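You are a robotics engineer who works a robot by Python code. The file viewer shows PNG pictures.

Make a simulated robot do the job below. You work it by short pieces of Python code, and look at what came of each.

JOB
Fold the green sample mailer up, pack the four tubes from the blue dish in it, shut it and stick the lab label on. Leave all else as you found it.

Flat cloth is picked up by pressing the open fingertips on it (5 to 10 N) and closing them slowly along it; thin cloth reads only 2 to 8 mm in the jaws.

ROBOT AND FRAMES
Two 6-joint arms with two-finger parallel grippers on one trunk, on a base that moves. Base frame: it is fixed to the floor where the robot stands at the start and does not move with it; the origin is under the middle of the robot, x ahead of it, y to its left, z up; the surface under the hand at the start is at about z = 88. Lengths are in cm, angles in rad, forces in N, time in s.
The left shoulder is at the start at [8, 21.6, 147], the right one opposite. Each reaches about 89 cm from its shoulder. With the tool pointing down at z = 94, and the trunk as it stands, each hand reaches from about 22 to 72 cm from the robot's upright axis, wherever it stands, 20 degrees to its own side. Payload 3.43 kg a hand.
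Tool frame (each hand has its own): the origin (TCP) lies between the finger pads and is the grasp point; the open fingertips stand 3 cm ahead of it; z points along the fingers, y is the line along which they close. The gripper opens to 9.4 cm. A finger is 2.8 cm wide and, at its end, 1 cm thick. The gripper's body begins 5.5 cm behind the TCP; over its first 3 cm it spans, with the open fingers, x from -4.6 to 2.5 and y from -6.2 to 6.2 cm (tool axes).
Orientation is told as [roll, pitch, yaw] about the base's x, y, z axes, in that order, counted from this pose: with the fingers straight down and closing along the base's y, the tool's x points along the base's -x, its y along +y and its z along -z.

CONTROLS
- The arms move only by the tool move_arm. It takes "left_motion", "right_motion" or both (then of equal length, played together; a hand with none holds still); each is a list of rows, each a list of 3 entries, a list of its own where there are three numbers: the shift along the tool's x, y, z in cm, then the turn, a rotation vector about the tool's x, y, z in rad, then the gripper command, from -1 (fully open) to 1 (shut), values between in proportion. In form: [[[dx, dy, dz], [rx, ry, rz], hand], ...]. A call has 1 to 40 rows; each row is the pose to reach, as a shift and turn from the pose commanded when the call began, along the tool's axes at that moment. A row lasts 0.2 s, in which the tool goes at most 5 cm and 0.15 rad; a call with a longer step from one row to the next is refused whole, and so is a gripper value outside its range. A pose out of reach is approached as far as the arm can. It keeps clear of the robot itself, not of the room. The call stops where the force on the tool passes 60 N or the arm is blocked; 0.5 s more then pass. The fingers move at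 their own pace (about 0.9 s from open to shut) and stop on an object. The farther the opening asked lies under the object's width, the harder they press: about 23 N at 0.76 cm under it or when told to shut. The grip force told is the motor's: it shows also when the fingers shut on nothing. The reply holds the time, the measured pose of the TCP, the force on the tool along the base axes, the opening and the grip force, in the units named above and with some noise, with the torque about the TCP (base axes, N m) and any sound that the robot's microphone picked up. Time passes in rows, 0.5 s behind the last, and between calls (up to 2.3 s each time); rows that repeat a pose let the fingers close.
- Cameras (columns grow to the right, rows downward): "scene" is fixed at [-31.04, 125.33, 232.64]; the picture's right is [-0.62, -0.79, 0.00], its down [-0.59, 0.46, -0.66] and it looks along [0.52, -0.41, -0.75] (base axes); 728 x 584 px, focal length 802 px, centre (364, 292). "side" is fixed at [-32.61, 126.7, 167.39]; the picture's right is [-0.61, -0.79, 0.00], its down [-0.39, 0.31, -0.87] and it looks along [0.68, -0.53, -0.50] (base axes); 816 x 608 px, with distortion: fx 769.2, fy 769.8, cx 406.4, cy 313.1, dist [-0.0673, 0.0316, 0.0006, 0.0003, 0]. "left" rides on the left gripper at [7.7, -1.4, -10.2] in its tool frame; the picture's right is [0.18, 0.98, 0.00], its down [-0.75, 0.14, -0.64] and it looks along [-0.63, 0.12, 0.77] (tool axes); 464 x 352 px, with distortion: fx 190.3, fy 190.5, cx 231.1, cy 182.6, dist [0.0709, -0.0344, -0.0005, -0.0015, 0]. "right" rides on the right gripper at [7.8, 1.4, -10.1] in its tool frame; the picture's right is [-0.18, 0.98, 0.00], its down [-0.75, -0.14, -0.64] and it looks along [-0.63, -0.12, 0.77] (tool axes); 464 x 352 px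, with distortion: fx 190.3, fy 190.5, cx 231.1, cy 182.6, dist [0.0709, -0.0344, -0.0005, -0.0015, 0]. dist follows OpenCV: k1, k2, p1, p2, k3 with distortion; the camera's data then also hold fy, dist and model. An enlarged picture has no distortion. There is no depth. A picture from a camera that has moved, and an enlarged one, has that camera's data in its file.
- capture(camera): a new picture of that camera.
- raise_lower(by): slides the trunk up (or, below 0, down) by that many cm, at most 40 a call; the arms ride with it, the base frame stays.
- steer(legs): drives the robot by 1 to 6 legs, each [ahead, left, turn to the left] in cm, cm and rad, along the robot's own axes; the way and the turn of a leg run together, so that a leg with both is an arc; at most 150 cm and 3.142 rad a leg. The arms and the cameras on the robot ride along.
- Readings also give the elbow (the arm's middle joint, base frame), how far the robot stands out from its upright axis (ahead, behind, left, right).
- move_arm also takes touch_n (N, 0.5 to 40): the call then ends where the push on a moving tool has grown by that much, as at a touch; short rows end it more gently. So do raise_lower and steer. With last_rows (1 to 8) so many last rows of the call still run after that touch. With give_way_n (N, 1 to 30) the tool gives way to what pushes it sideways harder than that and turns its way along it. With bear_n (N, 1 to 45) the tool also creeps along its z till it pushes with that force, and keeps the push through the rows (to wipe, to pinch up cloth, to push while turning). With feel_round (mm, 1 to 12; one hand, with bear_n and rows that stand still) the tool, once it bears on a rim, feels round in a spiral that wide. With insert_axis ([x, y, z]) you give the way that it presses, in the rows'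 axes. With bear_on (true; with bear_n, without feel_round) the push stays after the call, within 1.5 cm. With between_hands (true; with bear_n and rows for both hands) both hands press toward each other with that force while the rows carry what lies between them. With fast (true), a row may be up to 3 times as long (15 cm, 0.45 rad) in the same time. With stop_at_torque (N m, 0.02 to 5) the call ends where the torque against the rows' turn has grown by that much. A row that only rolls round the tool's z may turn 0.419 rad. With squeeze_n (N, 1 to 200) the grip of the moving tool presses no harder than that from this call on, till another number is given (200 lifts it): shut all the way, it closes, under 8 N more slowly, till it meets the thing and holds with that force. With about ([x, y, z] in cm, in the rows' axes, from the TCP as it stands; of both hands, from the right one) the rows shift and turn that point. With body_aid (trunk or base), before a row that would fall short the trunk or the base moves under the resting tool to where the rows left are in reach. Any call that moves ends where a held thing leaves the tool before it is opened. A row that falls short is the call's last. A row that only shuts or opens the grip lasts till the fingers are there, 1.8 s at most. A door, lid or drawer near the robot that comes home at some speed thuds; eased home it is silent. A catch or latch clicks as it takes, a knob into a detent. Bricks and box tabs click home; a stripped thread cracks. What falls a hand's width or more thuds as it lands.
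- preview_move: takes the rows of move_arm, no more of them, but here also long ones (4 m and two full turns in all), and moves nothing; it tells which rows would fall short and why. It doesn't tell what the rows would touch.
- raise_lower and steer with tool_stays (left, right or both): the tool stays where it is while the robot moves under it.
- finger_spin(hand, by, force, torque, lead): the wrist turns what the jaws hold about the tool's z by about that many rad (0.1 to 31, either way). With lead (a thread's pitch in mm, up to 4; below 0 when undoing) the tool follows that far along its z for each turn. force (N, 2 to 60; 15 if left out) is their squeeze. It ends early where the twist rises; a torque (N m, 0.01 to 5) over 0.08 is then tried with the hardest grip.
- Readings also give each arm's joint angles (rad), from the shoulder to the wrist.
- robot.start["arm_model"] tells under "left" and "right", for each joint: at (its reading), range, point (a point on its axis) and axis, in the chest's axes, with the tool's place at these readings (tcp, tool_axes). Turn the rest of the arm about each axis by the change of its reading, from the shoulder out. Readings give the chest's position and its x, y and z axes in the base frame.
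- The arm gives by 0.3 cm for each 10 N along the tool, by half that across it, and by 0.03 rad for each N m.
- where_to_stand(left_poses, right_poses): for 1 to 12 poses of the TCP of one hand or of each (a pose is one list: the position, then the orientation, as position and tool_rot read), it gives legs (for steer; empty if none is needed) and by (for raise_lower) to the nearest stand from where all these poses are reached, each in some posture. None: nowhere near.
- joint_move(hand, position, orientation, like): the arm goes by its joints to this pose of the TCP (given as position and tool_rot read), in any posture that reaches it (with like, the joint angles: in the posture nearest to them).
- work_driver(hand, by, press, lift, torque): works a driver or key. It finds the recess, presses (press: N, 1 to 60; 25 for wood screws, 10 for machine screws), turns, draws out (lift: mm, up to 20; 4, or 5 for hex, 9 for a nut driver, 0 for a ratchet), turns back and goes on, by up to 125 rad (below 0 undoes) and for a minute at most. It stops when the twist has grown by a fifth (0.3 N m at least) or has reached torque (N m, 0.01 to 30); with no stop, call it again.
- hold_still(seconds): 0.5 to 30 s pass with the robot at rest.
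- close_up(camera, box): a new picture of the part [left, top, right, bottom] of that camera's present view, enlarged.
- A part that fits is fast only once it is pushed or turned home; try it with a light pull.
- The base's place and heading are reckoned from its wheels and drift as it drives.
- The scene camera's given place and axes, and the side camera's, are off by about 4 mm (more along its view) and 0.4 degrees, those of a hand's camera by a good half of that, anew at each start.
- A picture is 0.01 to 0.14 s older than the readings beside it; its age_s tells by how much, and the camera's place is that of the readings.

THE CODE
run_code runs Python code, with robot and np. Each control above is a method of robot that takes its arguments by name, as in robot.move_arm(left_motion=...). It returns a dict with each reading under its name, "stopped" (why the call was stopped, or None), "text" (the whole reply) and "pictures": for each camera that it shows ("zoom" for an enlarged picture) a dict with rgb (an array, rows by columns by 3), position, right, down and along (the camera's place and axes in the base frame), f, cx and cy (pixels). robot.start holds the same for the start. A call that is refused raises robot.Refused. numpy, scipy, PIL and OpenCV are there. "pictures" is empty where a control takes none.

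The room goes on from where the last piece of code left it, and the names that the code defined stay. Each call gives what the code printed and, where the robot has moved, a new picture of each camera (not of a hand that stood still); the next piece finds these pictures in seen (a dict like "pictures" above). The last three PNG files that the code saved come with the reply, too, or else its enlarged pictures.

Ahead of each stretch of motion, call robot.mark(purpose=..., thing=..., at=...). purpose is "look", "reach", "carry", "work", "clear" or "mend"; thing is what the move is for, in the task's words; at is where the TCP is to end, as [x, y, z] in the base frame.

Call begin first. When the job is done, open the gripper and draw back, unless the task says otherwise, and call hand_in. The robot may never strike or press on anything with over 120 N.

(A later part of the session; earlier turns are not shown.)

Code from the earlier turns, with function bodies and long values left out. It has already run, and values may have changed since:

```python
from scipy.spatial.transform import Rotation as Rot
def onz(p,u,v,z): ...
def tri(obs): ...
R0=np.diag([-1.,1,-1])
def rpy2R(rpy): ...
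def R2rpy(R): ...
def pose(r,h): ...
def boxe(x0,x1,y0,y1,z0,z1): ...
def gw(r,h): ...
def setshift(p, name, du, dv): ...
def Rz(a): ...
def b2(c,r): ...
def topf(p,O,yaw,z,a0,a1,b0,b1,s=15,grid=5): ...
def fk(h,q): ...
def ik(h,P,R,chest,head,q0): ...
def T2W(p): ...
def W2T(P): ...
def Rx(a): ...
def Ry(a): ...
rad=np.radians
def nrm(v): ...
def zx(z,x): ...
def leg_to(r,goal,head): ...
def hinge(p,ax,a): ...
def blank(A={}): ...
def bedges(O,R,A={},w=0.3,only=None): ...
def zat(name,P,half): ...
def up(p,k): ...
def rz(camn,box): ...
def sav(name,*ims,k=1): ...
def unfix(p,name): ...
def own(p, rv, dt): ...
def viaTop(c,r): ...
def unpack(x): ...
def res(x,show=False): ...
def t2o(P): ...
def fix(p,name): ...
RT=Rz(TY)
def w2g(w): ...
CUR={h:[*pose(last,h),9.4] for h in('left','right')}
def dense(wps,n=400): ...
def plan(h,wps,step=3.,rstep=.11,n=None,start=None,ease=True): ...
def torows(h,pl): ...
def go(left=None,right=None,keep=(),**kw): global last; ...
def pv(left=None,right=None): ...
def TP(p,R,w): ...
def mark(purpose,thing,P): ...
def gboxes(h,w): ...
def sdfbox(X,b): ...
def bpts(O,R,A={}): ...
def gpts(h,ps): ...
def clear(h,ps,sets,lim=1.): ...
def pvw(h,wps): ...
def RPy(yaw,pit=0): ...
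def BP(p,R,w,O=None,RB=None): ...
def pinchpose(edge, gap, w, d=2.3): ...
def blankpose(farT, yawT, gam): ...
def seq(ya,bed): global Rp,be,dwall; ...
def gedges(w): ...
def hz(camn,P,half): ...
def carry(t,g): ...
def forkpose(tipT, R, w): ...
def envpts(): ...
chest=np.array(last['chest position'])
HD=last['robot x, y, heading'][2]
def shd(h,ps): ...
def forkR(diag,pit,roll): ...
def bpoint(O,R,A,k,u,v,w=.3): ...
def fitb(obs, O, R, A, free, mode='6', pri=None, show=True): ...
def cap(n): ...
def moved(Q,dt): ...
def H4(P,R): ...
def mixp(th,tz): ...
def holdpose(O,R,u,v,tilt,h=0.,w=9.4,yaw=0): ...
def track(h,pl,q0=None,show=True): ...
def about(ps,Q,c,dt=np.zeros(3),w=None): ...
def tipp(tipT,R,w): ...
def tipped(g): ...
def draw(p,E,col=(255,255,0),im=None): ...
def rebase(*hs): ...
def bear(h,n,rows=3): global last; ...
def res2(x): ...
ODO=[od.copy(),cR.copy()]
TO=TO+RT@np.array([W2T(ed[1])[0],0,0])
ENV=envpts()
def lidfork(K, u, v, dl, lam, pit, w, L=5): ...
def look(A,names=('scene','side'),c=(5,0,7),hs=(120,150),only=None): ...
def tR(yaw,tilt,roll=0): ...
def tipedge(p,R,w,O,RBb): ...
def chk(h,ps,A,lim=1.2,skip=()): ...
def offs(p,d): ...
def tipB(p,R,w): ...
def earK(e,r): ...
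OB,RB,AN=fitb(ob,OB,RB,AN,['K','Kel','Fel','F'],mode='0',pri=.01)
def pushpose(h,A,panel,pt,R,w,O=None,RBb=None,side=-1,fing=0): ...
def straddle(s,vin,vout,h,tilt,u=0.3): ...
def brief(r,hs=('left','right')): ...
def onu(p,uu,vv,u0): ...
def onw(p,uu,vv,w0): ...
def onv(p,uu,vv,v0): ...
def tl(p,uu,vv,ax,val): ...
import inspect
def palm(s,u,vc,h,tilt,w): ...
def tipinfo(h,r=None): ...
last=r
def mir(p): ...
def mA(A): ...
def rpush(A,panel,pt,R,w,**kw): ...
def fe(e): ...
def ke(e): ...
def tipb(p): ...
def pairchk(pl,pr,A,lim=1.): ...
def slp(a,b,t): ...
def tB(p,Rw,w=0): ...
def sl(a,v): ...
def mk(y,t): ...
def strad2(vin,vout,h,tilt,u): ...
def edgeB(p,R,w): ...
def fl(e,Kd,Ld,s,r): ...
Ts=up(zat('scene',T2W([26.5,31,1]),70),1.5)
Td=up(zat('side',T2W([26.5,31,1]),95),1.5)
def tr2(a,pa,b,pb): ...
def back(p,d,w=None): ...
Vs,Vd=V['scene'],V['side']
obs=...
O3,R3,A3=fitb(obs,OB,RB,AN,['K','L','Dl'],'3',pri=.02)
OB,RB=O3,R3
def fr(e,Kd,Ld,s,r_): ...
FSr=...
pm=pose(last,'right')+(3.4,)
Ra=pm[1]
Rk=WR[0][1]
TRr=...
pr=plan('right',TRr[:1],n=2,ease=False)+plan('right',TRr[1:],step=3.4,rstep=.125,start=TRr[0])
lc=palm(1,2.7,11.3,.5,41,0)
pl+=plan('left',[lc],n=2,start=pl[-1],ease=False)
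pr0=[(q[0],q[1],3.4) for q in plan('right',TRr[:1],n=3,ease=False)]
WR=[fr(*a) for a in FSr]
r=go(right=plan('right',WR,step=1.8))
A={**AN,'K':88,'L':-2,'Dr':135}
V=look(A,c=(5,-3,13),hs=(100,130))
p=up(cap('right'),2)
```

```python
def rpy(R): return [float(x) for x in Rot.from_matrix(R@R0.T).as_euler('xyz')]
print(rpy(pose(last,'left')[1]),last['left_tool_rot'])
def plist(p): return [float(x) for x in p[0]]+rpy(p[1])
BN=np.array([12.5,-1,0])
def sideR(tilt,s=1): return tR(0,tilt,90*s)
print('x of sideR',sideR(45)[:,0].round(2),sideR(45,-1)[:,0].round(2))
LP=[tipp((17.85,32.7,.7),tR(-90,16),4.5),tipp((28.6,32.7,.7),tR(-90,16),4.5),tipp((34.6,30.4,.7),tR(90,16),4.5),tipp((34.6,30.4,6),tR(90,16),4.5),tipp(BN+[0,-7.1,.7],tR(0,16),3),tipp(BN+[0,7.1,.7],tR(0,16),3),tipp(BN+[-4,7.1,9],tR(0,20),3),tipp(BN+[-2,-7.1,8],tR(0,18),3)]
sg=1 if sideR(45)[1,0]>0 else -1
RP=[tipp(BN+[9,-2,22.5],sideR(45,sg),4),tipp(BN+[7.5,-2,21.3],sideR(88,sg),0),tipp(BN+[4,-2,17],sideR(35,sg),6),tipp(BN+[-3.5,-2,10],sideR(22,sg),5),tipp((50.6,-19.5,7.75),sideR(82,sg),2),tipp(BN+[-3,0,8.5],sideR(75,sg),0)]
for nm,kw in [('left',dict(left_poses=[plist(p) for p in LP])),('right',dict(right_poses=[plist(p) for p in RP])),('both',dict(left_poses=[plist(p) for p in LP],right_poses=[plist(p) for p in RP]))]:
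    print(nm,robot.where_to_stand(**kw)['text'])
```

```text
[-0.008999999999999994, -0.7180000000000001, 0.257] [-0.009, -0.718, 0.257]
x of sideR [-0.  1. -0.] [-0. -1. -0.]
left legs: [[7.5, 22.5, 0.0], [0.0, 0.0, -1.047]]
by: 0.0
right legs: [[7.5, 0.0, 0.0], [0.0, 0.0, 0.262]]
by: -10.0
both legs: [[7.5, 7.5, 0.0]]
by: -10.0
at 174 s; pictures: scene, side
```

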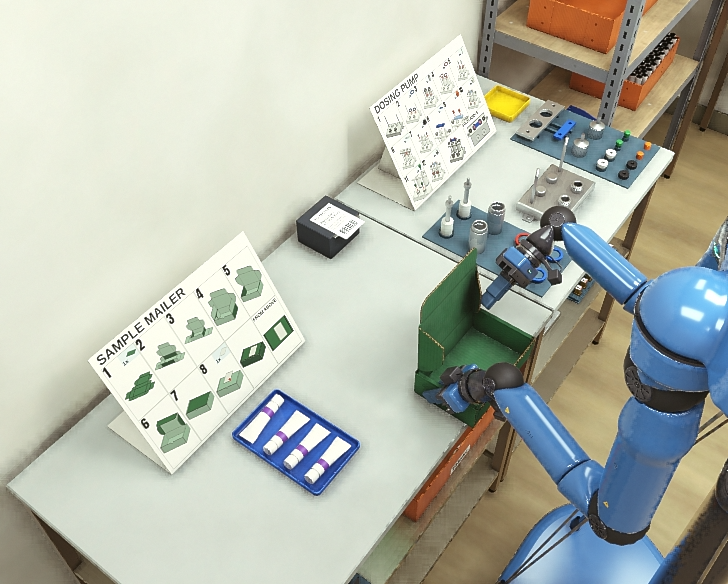

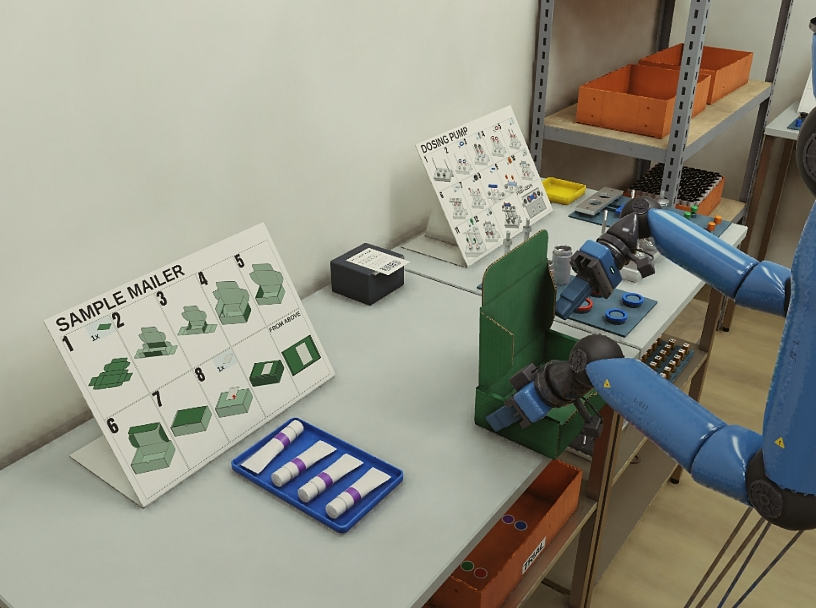

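```python
def vpv(h,wps,d):
    dd=RT@np.array(d,float); t=robot.preview_move(**{h+'_motion':torows(h,[(p[0]-dd,p[1],p[2]) for p in wps])})['text']
    return t[:150]
def packw(g,yaw,v,B,t=16):
    g=np.array(g,float); y1=yaw*.5
    return [tipp(g+[0,0,4],tR(yaw,t),4.5),tipp(g,tR(yaw,t),4.5),tipp(g+[0,0,4],tR(yaw,t),0),tipp([(g[0]+B[0]-3.5)/2-2,(g[1]+B[1]+11)/2,9],tR(y1,t+2),0),tipp(B+[-3.5,11,9.8],tR(yaw*.15,t+4),0),tipp(B+[-2,v,8.5],tR(0,t+2),0),tipp(B+[0,v,.7],tR(0,t),0)]
for d,B in [((7.5,7.5,-10),(13.5,1.5,0)),((7.5,5,-9),(14,0,0)),((7,5,-6),(13,0,0))]:
    B=np.array(B,float); print('---',d,B)
    print(vpv('left',packw((17.85,32.7,.7),-90,-7.1,B)+packw((23.2,32.7,.7),-90,-2.4,B),d))
    print(vpv('left',packw((28.6,32.7,.7),-90,2.4,B)+packw((34.6,30.4,.7),90,7.1,B),d))
    for sg in (1,-1):
        RP=[tipp(B+[5,-2,28],sideR(45,sg),4),tipp(B+[9,-2,22.5],sideR(45,sg),4),tipp(B+[7.5,-2,21.3],sideR(88,sg),0),tipp(B+[6,-2,25],sideR(50,sg),6),tipp(B+[6.5,-2,18],sideR(45,sg),6),tipp(B+[0,-2,15],sideR(35,sg),6),tipp(B+[-3.5,-2,10],sideR(22,sg),5),tipp(B+[-5,-2,7.3],sideR(20,sg),0),tipp(B+[10,-12,15],sideR(50,sg),0),tipp((50.6,-19.5,7.75),sideR(82,sg),2),tipp(B+[10,-10,15],sideR(80,sg),0),tipp(B+[-3,0,8.5],sideR(75,sg),0)]
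        print(sg,vpv('right',RP,d))
```

```text
--- (7.5, 7.5, -10) [13.5  1.5  0. ]
left hand would fall short: row 1, 3, 4, 8, 10, 11 (row 1: joint 5 at its end (1 is at the shoulder); short by 2.3 cm and 0.157 rad; another posture o
left hand would fall short: row 11, 12 (row 11: joint 5 at its end (1 is at the shoulder); short by 1.1 cm and 0.035 rad; another posture of the arm r
1 right hand would fall short: row 10 (row 10: the arm can't take that pose from this posture; short by 0.9 cm and 0.017 rad; another posture of the arm
-1 right hand would fall short: row 1, 10 (row 1: joint 5 at its end (1 is at the shoulder); short by 12.3 cm and 1.082 rad; another posture of the arm r
--- (7.5, 5, -9) [14.  0.  0.]
left hand would fall short: row 1, 3, 4, 11 (row 1: joint 5 at its end (1 is at the shoulder); short by 2.1 cm and 0.14 rad; another posture of the ar
every row is in reach
1 right hand would fall short: row 10 (row 10: the arm can't take that pose from this posture; short by 1.2 cm and 0.017 rad; another posture of the arm
-1 right hand would fall short: row 1 (row 1: joint 5 at its end (1 is at the shoulder); short by 10.9 cm and 0.995 rad; another posture of the arm reach
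--- (7, 5, -6) [13.  0.  0.]
every row is in reach
every row is in reach
1 right hand would fall short: row 11, 12 (row 11: the arm can't take that pose from this posture; short by 24.6 cm and 0.035 rad; the last pose is in r
-1 right hand would fall short: row 11, 12 (row 11: joint 6 at its end (1 is at the shoulder); short by 23.8 cm and 0.052 rad; another posture of the arm
at 174 s; pictures: scene, side
```

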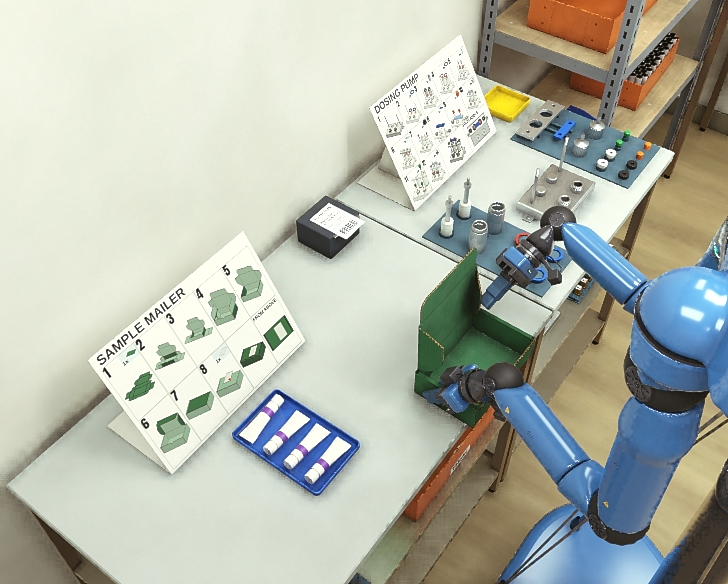

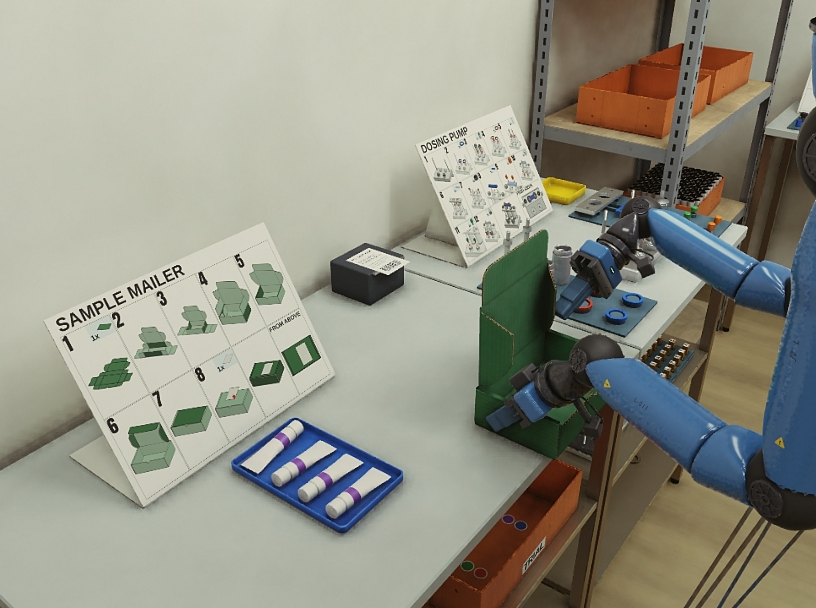

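```python
AN.update(Dr=89.6,K=87.5,L=-.6)
pm=pose(last,'left')+(0,)
ON=T2W([13,0,0]); Q=RT@Rz(rad(-.3))@RB.T
pu=offs(pm,(0,0,.12)); pe=about(pu,Q,OB,ON-OB)
pl=plan('left',[pu],n=2,ease=False); pl+=[pl[-1]]; pl+=plan('left',[pe],n=5,start=pu)
pk=back(tuple(CUR['right']),15); pk=offs(pk,(1.5,0,0))
pr=plan('right',[offs(back(tuple(CUR['right']),6),(-.4,0,-1.2)),pk],step=3.)
print(tipb(pk),W2T(pk[0]-pk[1][:,2]*20.5)); pv(left=pl,right=pr)
O_,R_=OB,RB
for a,b in list(zip(pl,pr+[pr[-1]]*3)):
    dO=a[0]-pu[0]; dO[2]=0; S=bpts(O_+dO,R_,AN); S['env']=ENV; print(tipb(b),dO.round(1),clear('right',b,S,1.5))
```

```text
[  1.7 -19.6  21.5] [  1.15347611 -42.77599026  34.83744719]
8 rows: every row is in reach
[ 3.2 -9.  13.4] [0. 0. 0.] ['Dr/tipM:-0.6']
[  2.3 -11.3  14.4] [0. 0. 0.] ['Dr/tipP:0.0']
[  1.7 -13.5  15.8] [0. 0. 0.] []
[  1.4 -15.6  17.4] [0.8 0.9 0. ] []
[  1.4 -17.6  19.3] [2.4 2.7 0. ] []
[  1.6 -19.   20.7] [4.  4.6 0. ] []
[  1.7 -19.6  21.5] [5.2 5.9 0. ] []
[  1.7 -19.6  21.5] [5.8 6.6 0. ] []
at 174 s; pictures: scene, side
```

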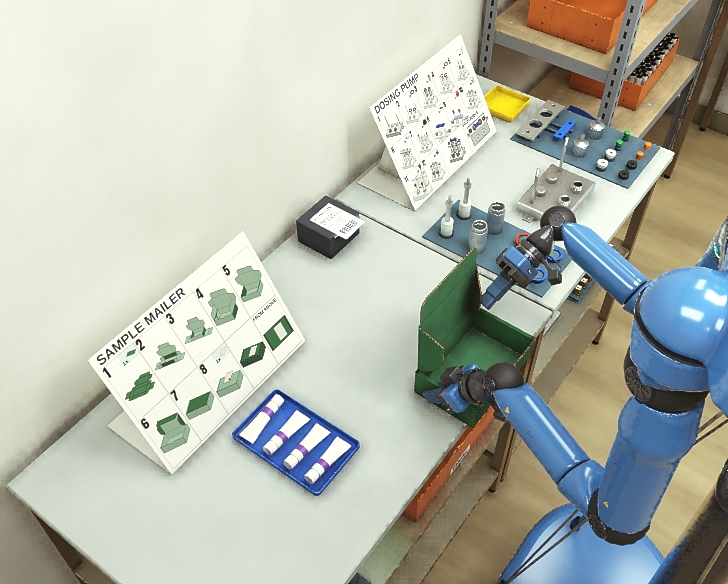

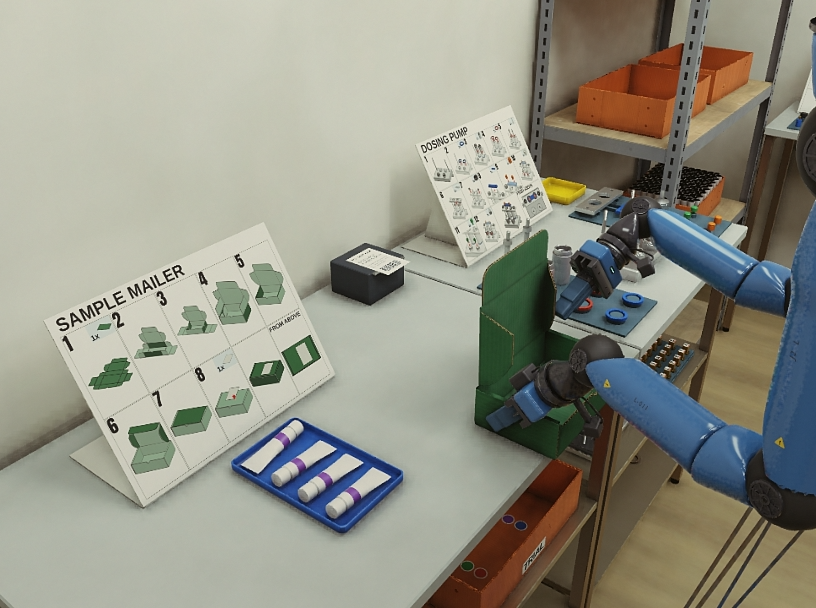

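```python
pl=plan('left',[pu],n=3,ease=False)+plan('left',[pe],n=5,start=pu)
mark('carry','the mailer (fully onto the bench)',pe[0])
r=go(left=pl,right=pr); rebase('left','right')
OB=ON; RB=RT@Rz(rad(-.3))
V=look(AN,c=(3,0,11),hs=(110,140)); print(tipinfo('left'))
p=up(cap('right'),2); sav('a.png',draw(p,bedges(OB,RB,AN,w=.15),(255,0,0)))
```

```text
left err 0.11 0.003
right err 0.09 0.005
stopped: None
left T [14.79 11.23  4.78] z [ 0.66 -0.01 -0.75] F [-1.2  0.4  7.6] M [-0.05 -0.31 -0.07] w 1.35 g 23.4 q [-0.202, -0.045, 0.0, 1.653, -0.166, -0.906, 0.26]
right T [  6.33 -26.78  23.22] z [ 0.25  0.78 -0.57] F [ 0.5 -0.1  0.3] M [-0.    0.03  0.02] w 0.0 g 15.7 q [0.492, 0.134, 0.0, 1.913, 1.077, -1.986, 0.309]
[ 2.69 11.22  1.63]
at 177 s; pictures: scene, right, left, side, b.png, c.png, a.png
```

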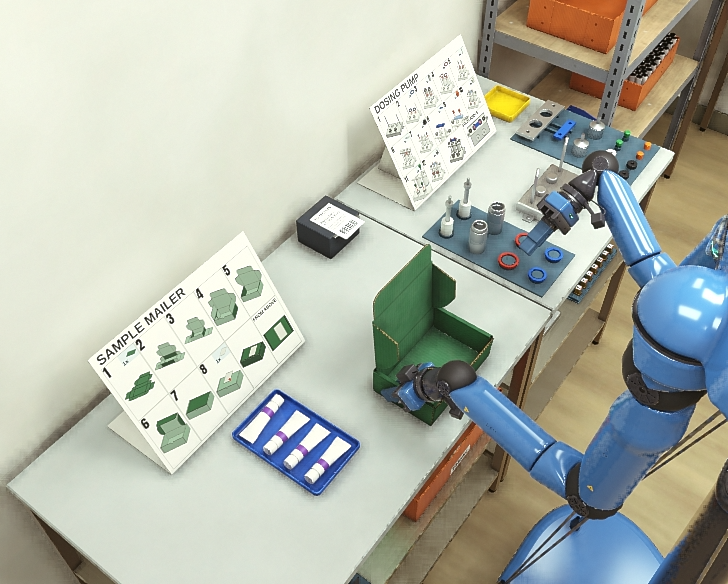

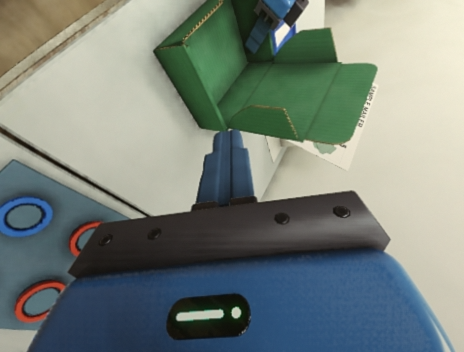

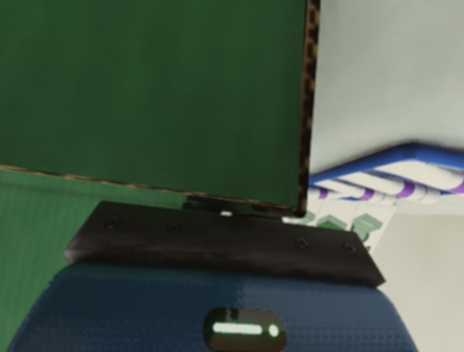

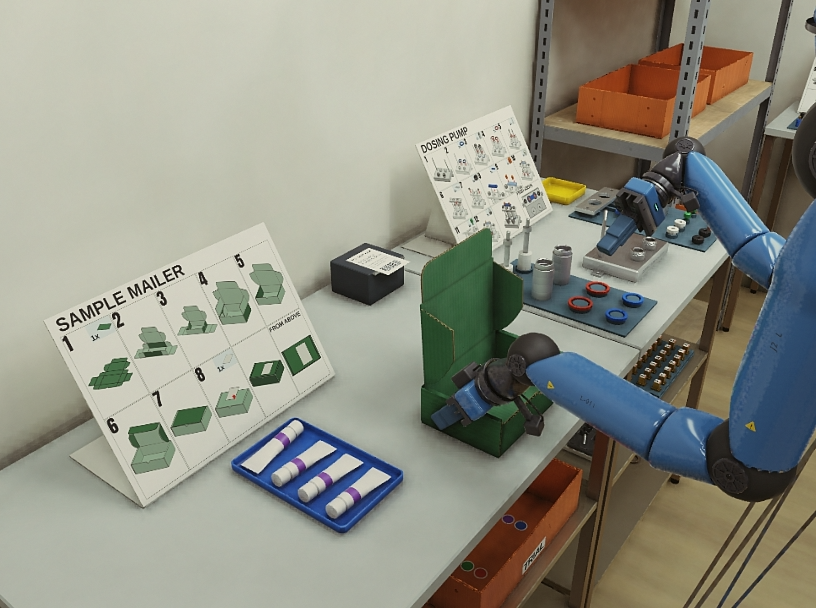

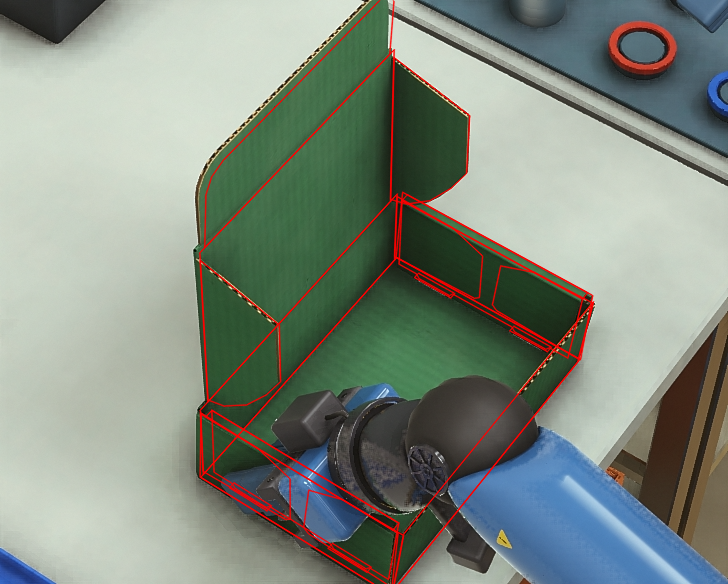

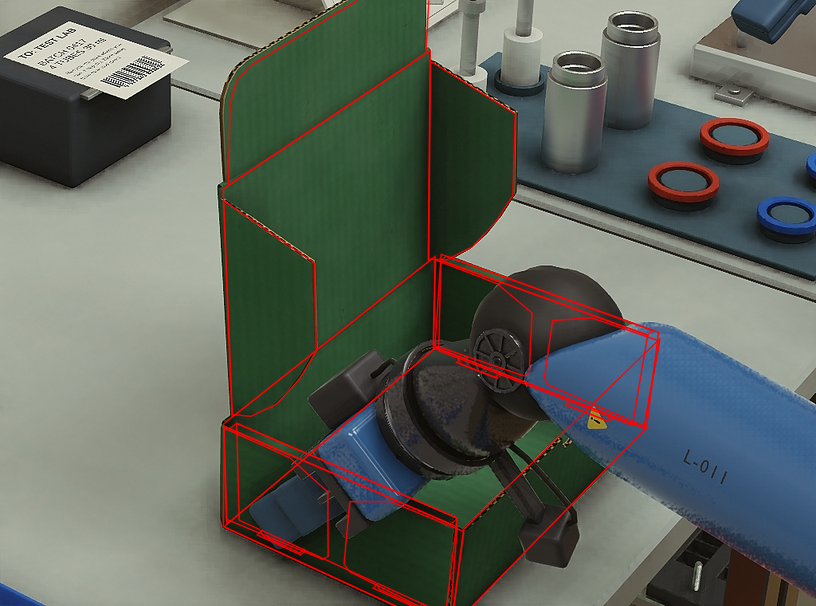

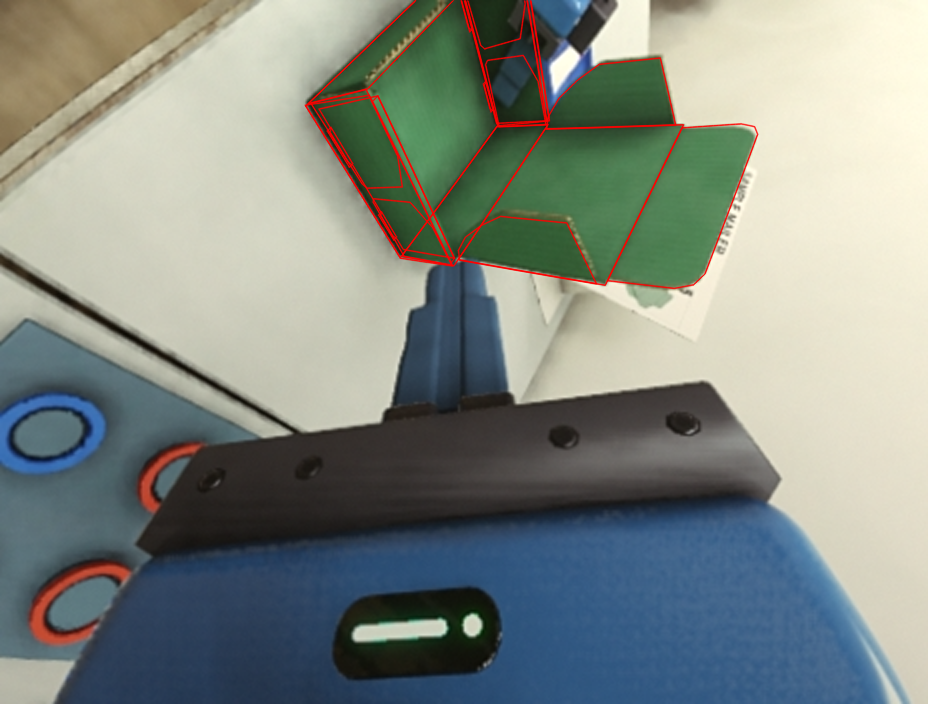

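```python
pm=tuple(CUR['left'][:2])+(4.2,)
pre=tipp((17.85-7.3,32.7-5,6+6.),tR(-85,17),4.6); Ra=pm[1]; Rk=pre[1]
LW=[back(pm,4),back(pm,7.8),(T2W([8.6,18,13.6]),slp(Ra,Rk,.4),4.6),pre]
pl=plan('left',LW,step=3.6,rstep=.135,start=offs(pm,(0,0,.4)))
for q in pl: print(tipb(q),chk('left',q,AN,1.2))
t=robot.preview_move(left_motion=torows('left',[offs(pm,(0,0,.4))]+pl))['text']; print(t)
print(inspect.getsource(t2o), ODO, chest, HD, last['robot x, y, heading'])
```

```text
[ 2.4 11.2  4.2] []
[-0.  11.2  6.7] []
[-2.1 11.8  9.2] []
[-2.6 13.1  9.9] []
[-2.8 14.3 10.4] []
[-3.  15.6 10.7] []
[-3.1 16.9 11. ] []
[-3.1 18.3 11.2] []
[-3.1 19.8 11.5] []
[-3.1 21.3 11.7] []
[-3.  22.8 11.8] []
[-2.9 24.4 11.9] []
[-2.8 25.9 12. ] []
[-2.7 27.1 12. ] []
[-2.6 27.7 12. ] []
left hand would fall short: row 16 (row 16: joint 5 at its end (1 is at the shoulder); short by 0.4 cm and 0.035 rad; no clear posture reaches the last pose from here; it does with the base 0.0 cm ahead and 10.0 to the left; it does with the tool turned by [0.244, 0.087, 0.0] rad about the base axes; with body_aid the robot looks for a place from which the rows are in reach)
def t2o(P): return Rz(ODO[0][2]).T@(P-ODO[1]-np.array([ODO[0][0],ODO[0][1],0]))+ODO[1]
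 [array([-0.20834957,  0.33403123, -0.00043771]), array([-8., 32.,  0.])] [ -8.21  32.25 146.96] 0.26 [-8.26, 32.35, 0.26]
at 177 s; pictures: scene, side
```

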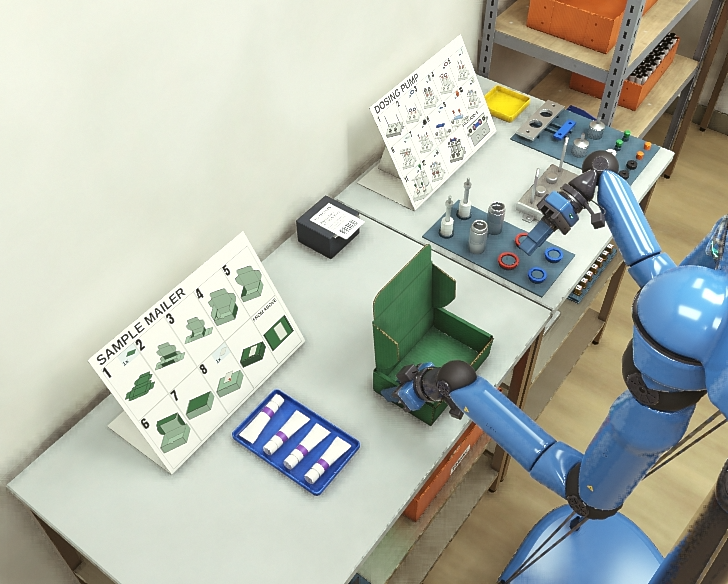

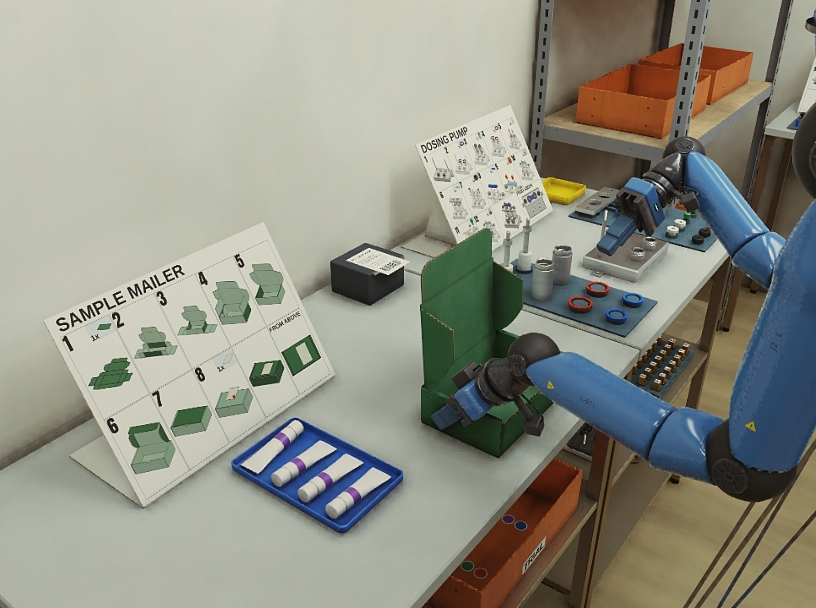

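```python
pre=tipp((17.85-7.3,32.7-5,7),tR(-90,16),4.6); Rk=pre[1]
LW=[back(pm,4),back(pm,7.8),(T2W([8.6,18,13.2]),slp(Ra,Rk,.42),4.6),pre]
p0=offs(pm,(0,0,.4)); pl=plan('left',LW,step=3.6,rstep=.14,start=p0)
print([c for q in pl for c in chk('left',q,AN,1.1)])
t=robot.preview_move(left_motion=torows('left',[p0]+pl))['text']; print(t)
if t.startswith('every'):
    mark('clear','left wall of the mailer',p0[0]); r=go(left=[p0,p0])
    if r['left_width']>3:
        mark('reach','first tube',tipp((17.85,32.7,7),tR(-90,16),4.6)[0]); r=go(left=pl)
        x,y,h=r['robot x, y, heading']; goal=np.array([x,y,0])+RT@np.array([7.3,5,0])
        r=robot.steer(legs=[leg_to(r,goal,h)]); last=r; brief(r); rebase('left','right'); print(r['robot x, y, heading'],W2T(np.r_[r['robot x, y, heading'][:2],0]),r['stands out'])
        chest=np.array(r['chest position'])
```

```text
[]
every row is in reach
left err 0.41 0.002
stopped: None
left T [14.53 11.42  4.93] z [ 0.66 -0.01 -0.75] F [-0.4  1.1 -0.2] M [ 0.    0.01 -0.02] w 4.2 g 0.0 q [-0.206, -0.052, 0.0, 1.67, -0.166, -0.92, 0.26]
right T [  6.54 -26.79  23.16] z [ 0.25  0.78 -0.57] F [ 0.5  0.7 -1. ] M [-0.01  0.    0.03] w 0.0 g 16.5 q [0.49, 0.134, 0.0, 1.913, 1.077, -1.986, 0.311]
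left err 0.19 0.008
stopped: None
left T [10.64 28.36  9.87] z [-0.   -0.28 -0.96] F [-0.   0.7  0.3] M [-0.05 -0.02 -0.01] w 4.62 g 0.0 q [0.36, 0.274, 0.0, 1.552, 0.284, -1.916, -1.829]
right T [  6.56 -26.79  23.14] z [ 0.25  0.78 -0.57] F [ 0.5 -0.5  0.3] M [-0.01  0.    0.01] w 0.0 g 15.9 q [0.49, 0.134, 0.0, 1.913, 1.077, -1.986, 0.311]
stopped: None
left T [17.53 33.47 10.05] z [-0.   -0.28 -0.96] F [-1.  -0.7  0.4] M [ 0.03 -0.02 -0.02] w 4.62 g 0.0 q [0.36, 0.274, 0.0, 1.555, 0.284, -1.915, -1.826]
right T [ 13.43 -21.8   23.16] z [ 0.25  0.78 -0.57] F [-0.9 -0.9  0.2] M [ 0.02 -0.02  0.  ] w 0.0 g 16.3 q [0.49, 0.134, 0.0, 1.913, 1.077, -1.986, 0.311]
[-2.78, 38.84, 0.262] [-33.01231117   2.41832339 -87.93057285] [54.8, 37.7, 44.6, 45.8]
at 183 s; pictures: scene, right, left, side
```

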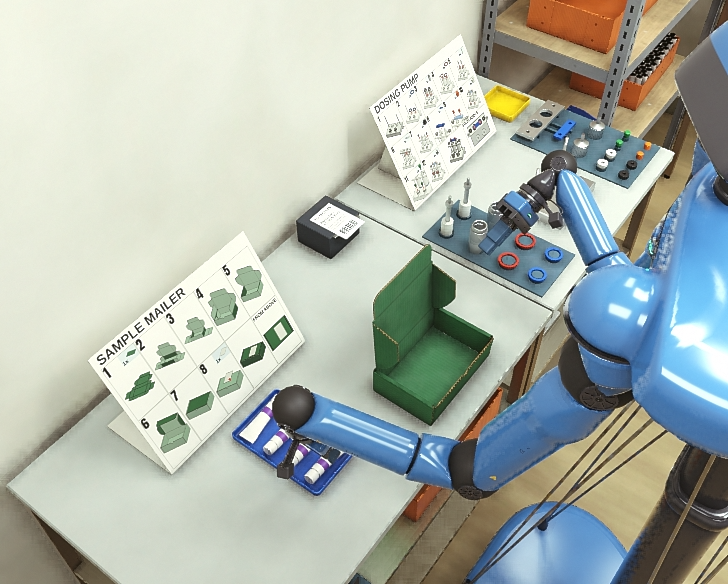

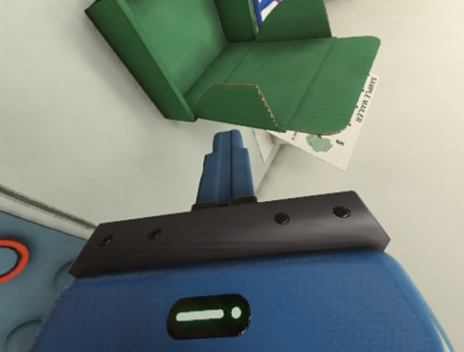

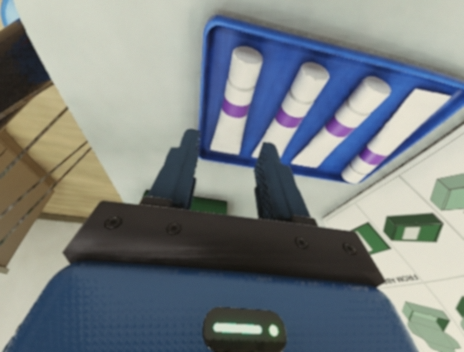

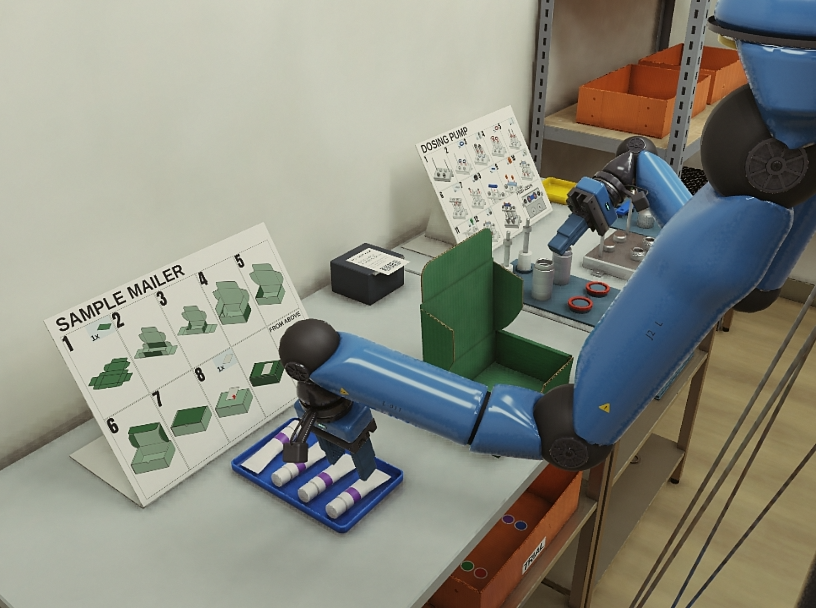

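```python
HD=last['robot x, y, heading'][2]
Hl=up(hz('left',T2W([26.5,31,1]),135),2)
TUB={1:((17.93,37.08,1.52),(17.8,25.74,.85)),2:((23.23,37.14,1.6),(23.2,25.75,.85)),3:((28.61,37.2,1.65),(28.6,25.77,.87)),4:((34.8,25.9,1.6),(34.3,37.35,.9))}
segs=[(T2W(a),T2W(b)) for a,b in TUB.values()]+[(T2W(a),T2W(b)) for a,b in [((19.6,25.71,.85),(16,25.77,.85)),((24.98,25.78,.85),(21.43,25.72,.85)),((30.39,25.8,.87),(26.82,25.73,.87)),((36.07,37.44,.9),(32.53,37.25,.9))]]
sav('a.png',draw(Hl,segs,(255,0,0)))
Hr=up(hz('right',OB+RB@np.array([3,0,10]),160),2); sav('b.png',draw(Hr,bedges(OB,RB,AN,w=.15),(255,0,0)))
Vs=up(zat('scene',OB+RB@np.array([3,0,11.]),110),1.5); sav('c.png',draw(Vs,bedges(OB,RB,AN,w=.15),(255,0,0)))
```

```text
at 183 s; pictures: a.png, b.png, c.png
```

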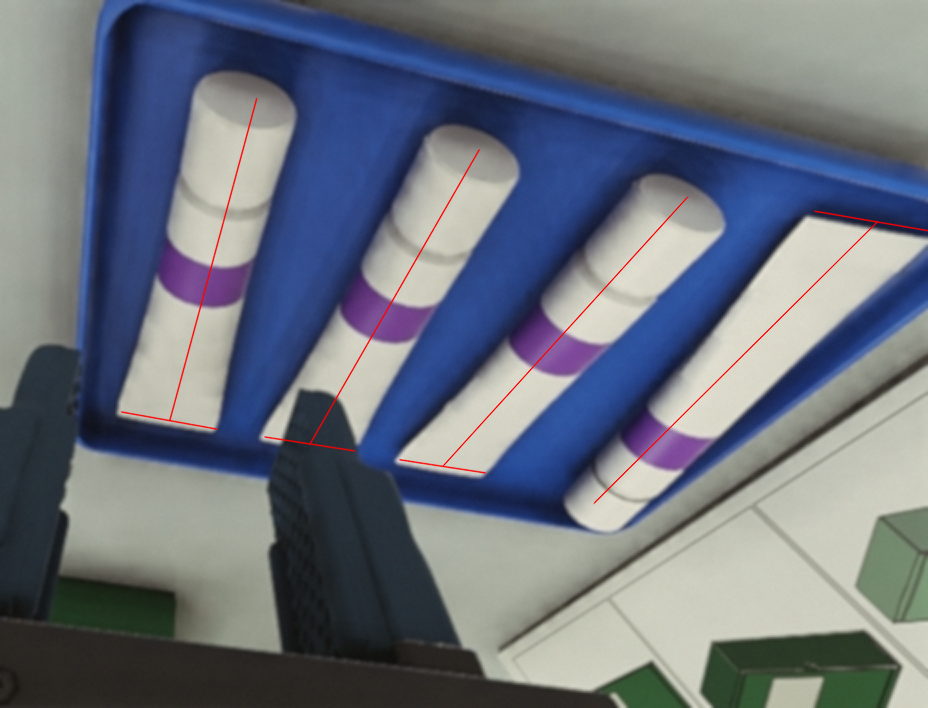

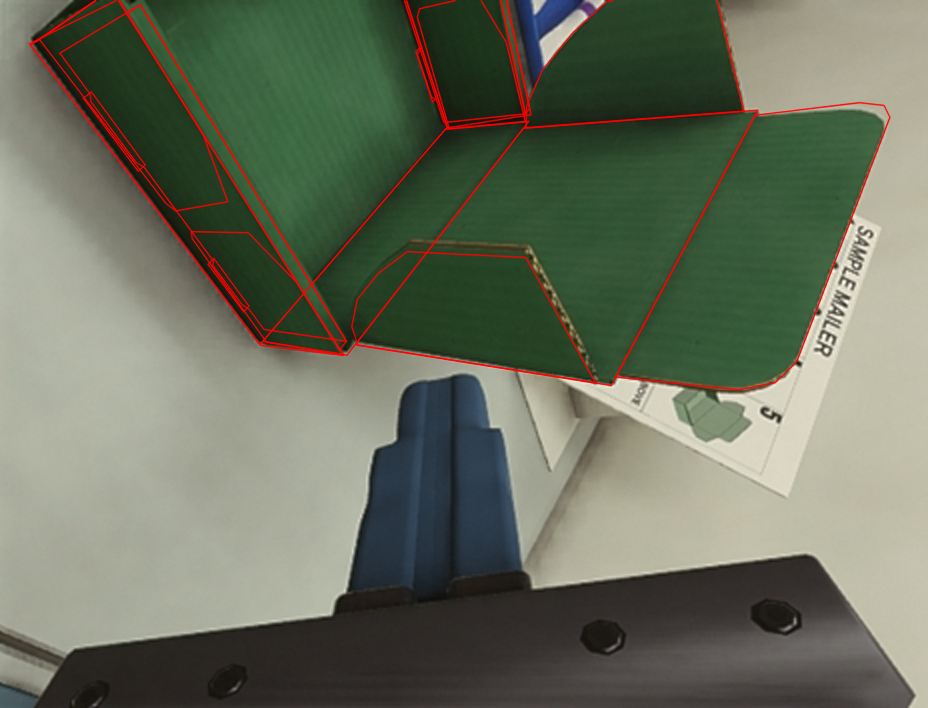

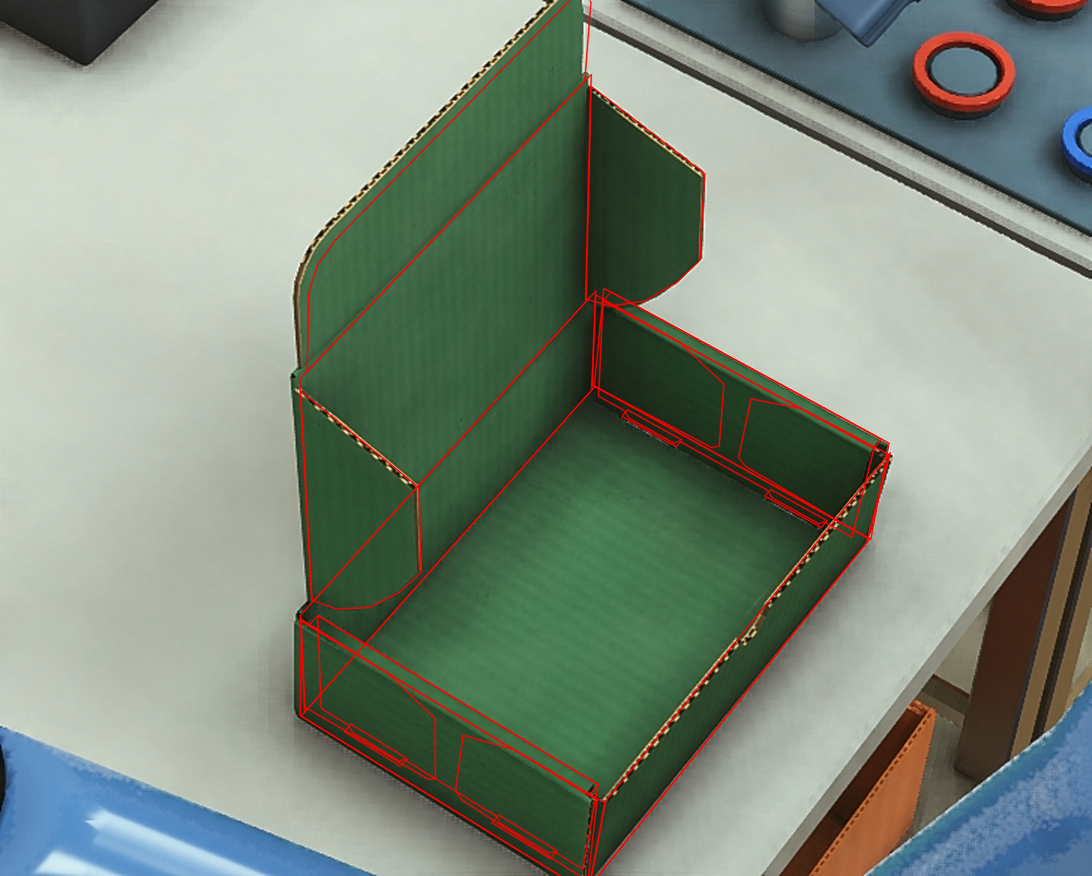

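```python
def oT(p,u,v,w): return W2T(onz(p,u,v,TO[2]+w)).round(2)
Hz=up(hz('left',T2W([17.5,32.5,1]),60),2); sav('a.png',Hz)
print('cam',W2T(np.array(Hz['position'])).round(1))
for nm,a,b in [('near-right corner',(1040,492),(1168,490)),('far-left',(68,414),(90,428)),('far-right',(402,77),(490,145))]: print(nm,tr2(Ts,a,Td,b))
print([oT(Hl,*px,1.7) for px in [(108,60),(97,60),(90,330),(80,330)]],'floor edge',[oT(Hl,*px,.35) for px in [(130,60),(108,330)]])
print('band',[oT(Hl,*px,1.5) for px in [(160,262),(248,280),(342,300),(432,322),(512,338),(603,360),(622,432),(708,452)]])
print('far rim',[oT(Hl,*px,1.7) for px in [(640,515),(925,305)]])
```

```text
cam [15.9 43.6 17.7]
near-right corner [14.85 24.73  1.57]
far-left [37.22 37.97  1.11]
far-right [36.94 24.58  1.41]
[array([14.63, 37.2 ,  1.7 ]), array([14.4 , 37.15,  1.7 ]), array([14.72, 29.95,  1.7 ]), array([14.42, 29.88,  1.7 ])] floor edge [array([15.02, 36.77,  0.35]), array([15.19, 28.93,  0.35])]
band [array([16.45, 32.56,  1.5 ]), array([18.96, 32.55,  1.5 ]), array([21.75, 32.5 ,  1.5 ]), array([24.59, 32.37,  1.5 ]), array([27.16, 32.36,  1.5 ]), array([30.3 , 32.23,  1.5 ]), array([33.1 , 29.58,  1.5 ]), array([36.67, 29.38,  1.5 ])]
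far rim [array([36.94, 25.74,  1.7 ]), array([37.03, 35.98,  1.7 ])]
at 183 s; pictures: a.png
```

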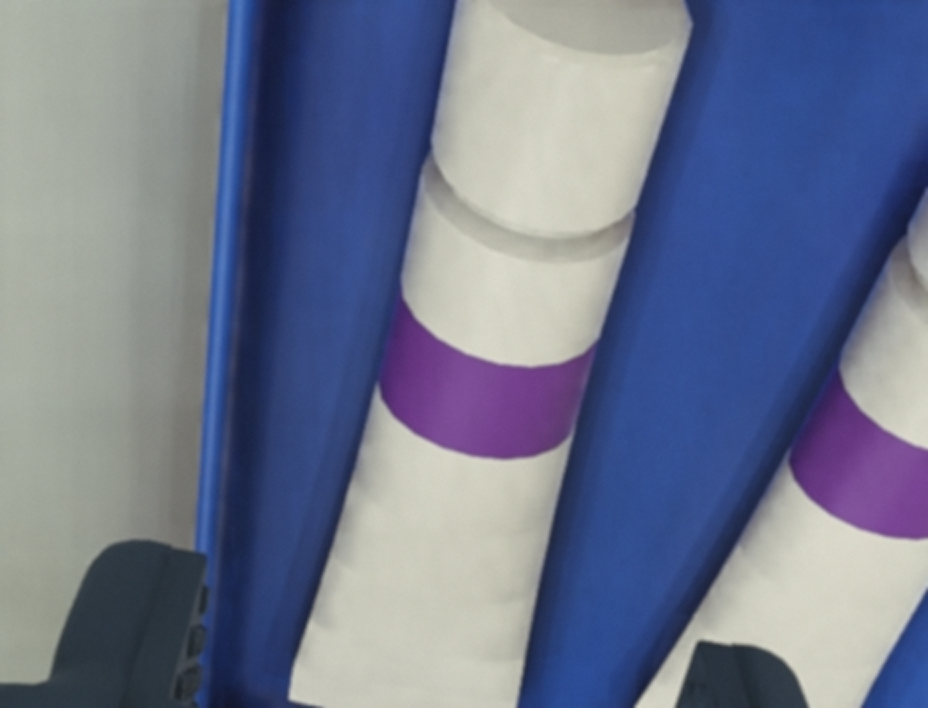

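```python
from scipy.spatial import cKDTree
AN.update(T=0,Dl=90.5,Dr=91,K=87.3,L=-.6)
def tubeW(cap,crimp):
    cap=np.array(cap,float); crimp=np.array(crimp,float); d=crimp-cap; sd=np.cross([0,0,1.],d); sd/=np.linalg.norm(sd); up_=np.cross(d/np.linalg.norm(d),sd); o=[]
    for t in np.linspace(0,1,16):
        k=max(0,(t-.4)/.6); hw=1.25+.55*k; hh=1.25*(1-k)+.08*k
        for a in np.linspace(0,2*np.pi,12,endpoint=False): o.append(T2W(cap+d*t+sd*hw*np.cos(a)+up_*hh*np.sin(a)))
    return np.array(o)
def carrychk(pl,g,X,A,lim=1.):
    Y=(X-g[0])@g[1]; S=bpts(OB,RB,A); tr={k:cKDTree(v) for k,v in S.items()}
    for q in pl:
        Z=Y@q[1].T+q[0]; c=[f'tube/{k}:{d:.1f}' for k,t in tr.items() if (d:=t.query(Z)[0].min()-.15)<lim]
        print(tipb(q),c,chk('left',q,A,lim))
def carry(g,v,yaw,u=-.1,t=16,dh=.1):
    gt=W2T(g[0]+g[1][:,2]*3); gb=tipb(g); h=gt[2]+dh
    return [(g[0]+np.array([0,0,3.2]),g[1],0),tipB(((gb[0]-3.6)/2-.5,(gb[1]+11)/2+1.5,8.2),tR(yaw*.6,t+2),0),tipB((-3.4,max(11.5,v+4),9.9),tR(yaw*.17,t+3),0),tipB((-2.2,v+.3*(11.5-v),9.3),tR(yaw*.03,t+2),0),tipB((u-.5,v,5.2),tR(0,t),0),tipB((u,v,h),tR(0,t),0)]
g1=tipp((17.8,32.55,.95),tR(-90,16),3.5); X1=tubeW((17.7,37.1,1.55),(17.7,25.75,.85))
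C1=carry(g1,-7,-90); pl=plan('left',C1,step=3.8,rstep=.135,start=g1[:2]+(0,))
carrychk(pl,g1,X1,AN); print(robot.preview_move(left_motion=torows('left',[g1]+pl))['text'])
```

```text
[ 4.6 32.6  2.8] [] ['env/tipM:-0.2']
[ 4.  31.5  5.6] [] []
[ 3.  29.7  6.5] [] []
[ 2.  27.8  7.1] [] []
[ 1.  25.8  7.6] [] []
[ 0.1 23.7  8.1] [] []
[-0.5 21.5  8.6] [] []
[-1.1 19.6  9. ] [] []
[-1.7 17.6  9.3] [] []
[-2.3 15.4  9.6] ['tube/Dl:1.0'] []
[-3.1 12.7  9.9] ['tube/Dl:0.5'] []
[-3.8  9.2  9.9] [] []
[-3.6  5.5  9.8] [] []
[-2.9  1.9  9.6] [] []
[-2.2 -1.6  9.3] [] []
[-1.4 -4.9  7.9] [] []
[-0.6 -7.   5.1] [] []
[-0.2 -7.1  2.3] ['tube/K:0.8'] []
[-0.1 -7.   1. ] ['tube/base:0.2', 'tube/K:0.6'] ['base/tipM:0.4', 'table:0.7']
every row is in reach
at 183 s; pictures: scene, side
```

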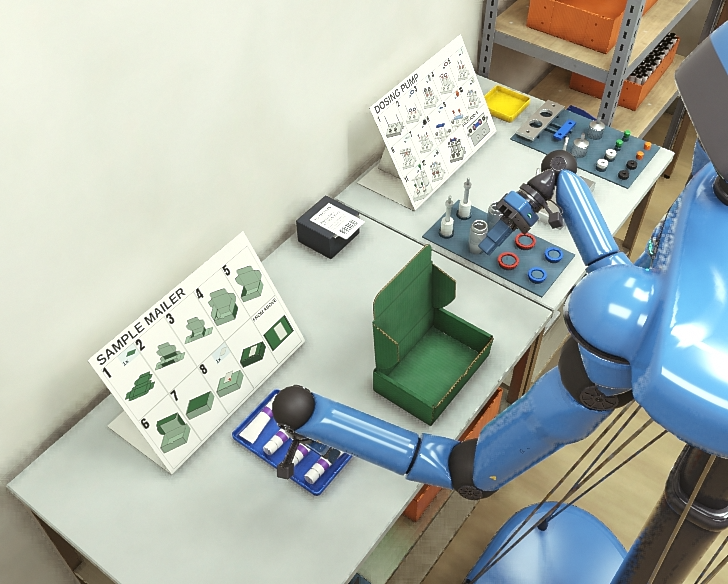

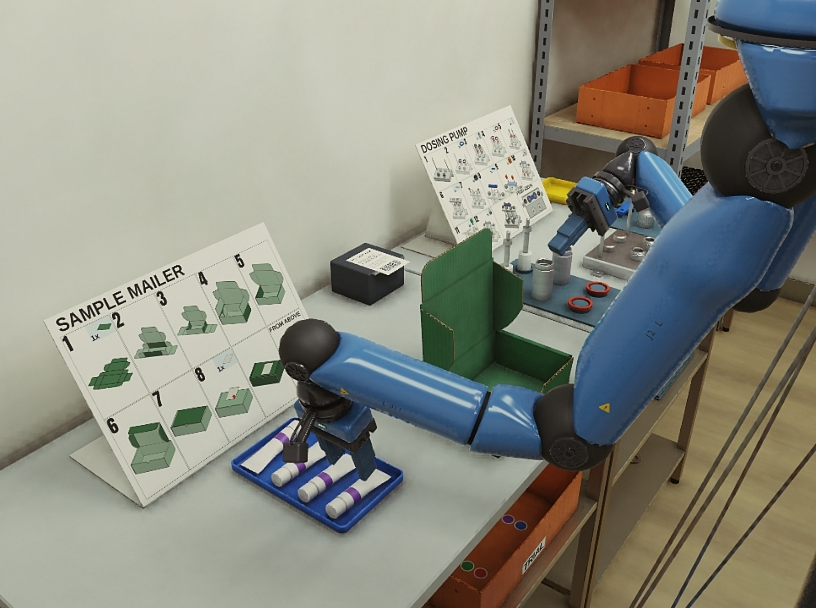

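```python
def carry(g,v,yaw,u=-.35,t=16,dh=.9):
    gt=W2T(g[0]+g[1][:,2]*3); gb=tipb(g); h=gt[2]+dh
    return [(g[0]+np.array([0,0,3.2]),g[1],0),tipB(((gb[0]-5)/2-1.5,(gb[1]+12)/2+1,8.2),tR(yaw*.6,t+2),0),tipB((-4.9,max(12,v+4.5),9.9),tR(yaw*.17,t+3),0),tipB((-2.6,v+.3*(11.5-v),9.5),tR(yaw*.03,t+2),0),tipB((u-.5,v,5.4),tR(0,t),0),tipB((u,v,h),tR(0,t),0)]
def tipT(h): P,R=pose(last,h); return W2T(P+R[:,2]*3).round(2)
mark('reach','first tube',g1[0])
up1=(g1[0]+np.array([0,0,2.6]),g1[1],3.5)
r=go(left=plan('left',[up1],n=2,ease=False)+plan('left',[g1],n=3,start=up1)); print(tipT('left'))
if np.linalg.norm(r['left_ft_force'])<5:
    r=go(left=[g1[:2]+(0,)],squeeze_n=10)
sav('a.png',up(cap('left'),2)); sav('b.png',zat('side',T2W([20,32,2]),70))
```

```text
left err 0.32 0.003
stopped: None
left T [18.1  33.49  3.79] z [ 0.   -0.28 -0.96] F [0.2 0.9 0. ] M [-0.04  0.02 -0.03] w 3.53 g 0.1 q [0.354, 0.274, 0.0, 1.361, 0.267, -1.724, -1.887]
right T [ 13.54 -21.54  22.97] z [ 0.25  0.78 -0.57] F [-0.   0.3  0.2] M [-0.01  0.   -0.01] w 0.0 g 15.6 q [0.49, 0.134, 0.0, 1.913, 1.077, -1.986, 0.311]
[18.1  32.66  0.91]
left err 0.29 0.001
stopped: None
left T [18.06 33.48  3.76] z [-0.   -0.28 -0.96] F [-0.  -0.4  0.7] M [-0.03  0.01 -0.04] w 2.77 g 8.5 q [0.353, 0.272, 0.0, 1.361, 0.267, -1.724, -1.885]
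right T [ 13.54 -21.52  22.97] z [ 0.25  0.78 -0.57] F [-0.1 -0.1  0. ] M [0.01 0.02 0.01] w 0.0 g 15.9 q [0.49, 0.134, 0.0, 1.913, 1.077, -1.986, 0.311]
  > left_mean force: [-0.14, -0.15, 0.59]
  > right_mean force: [-0.04, -0.04, -0.36]
at 186 s; pictures: scene, right, left, side, a.png, b.png
```

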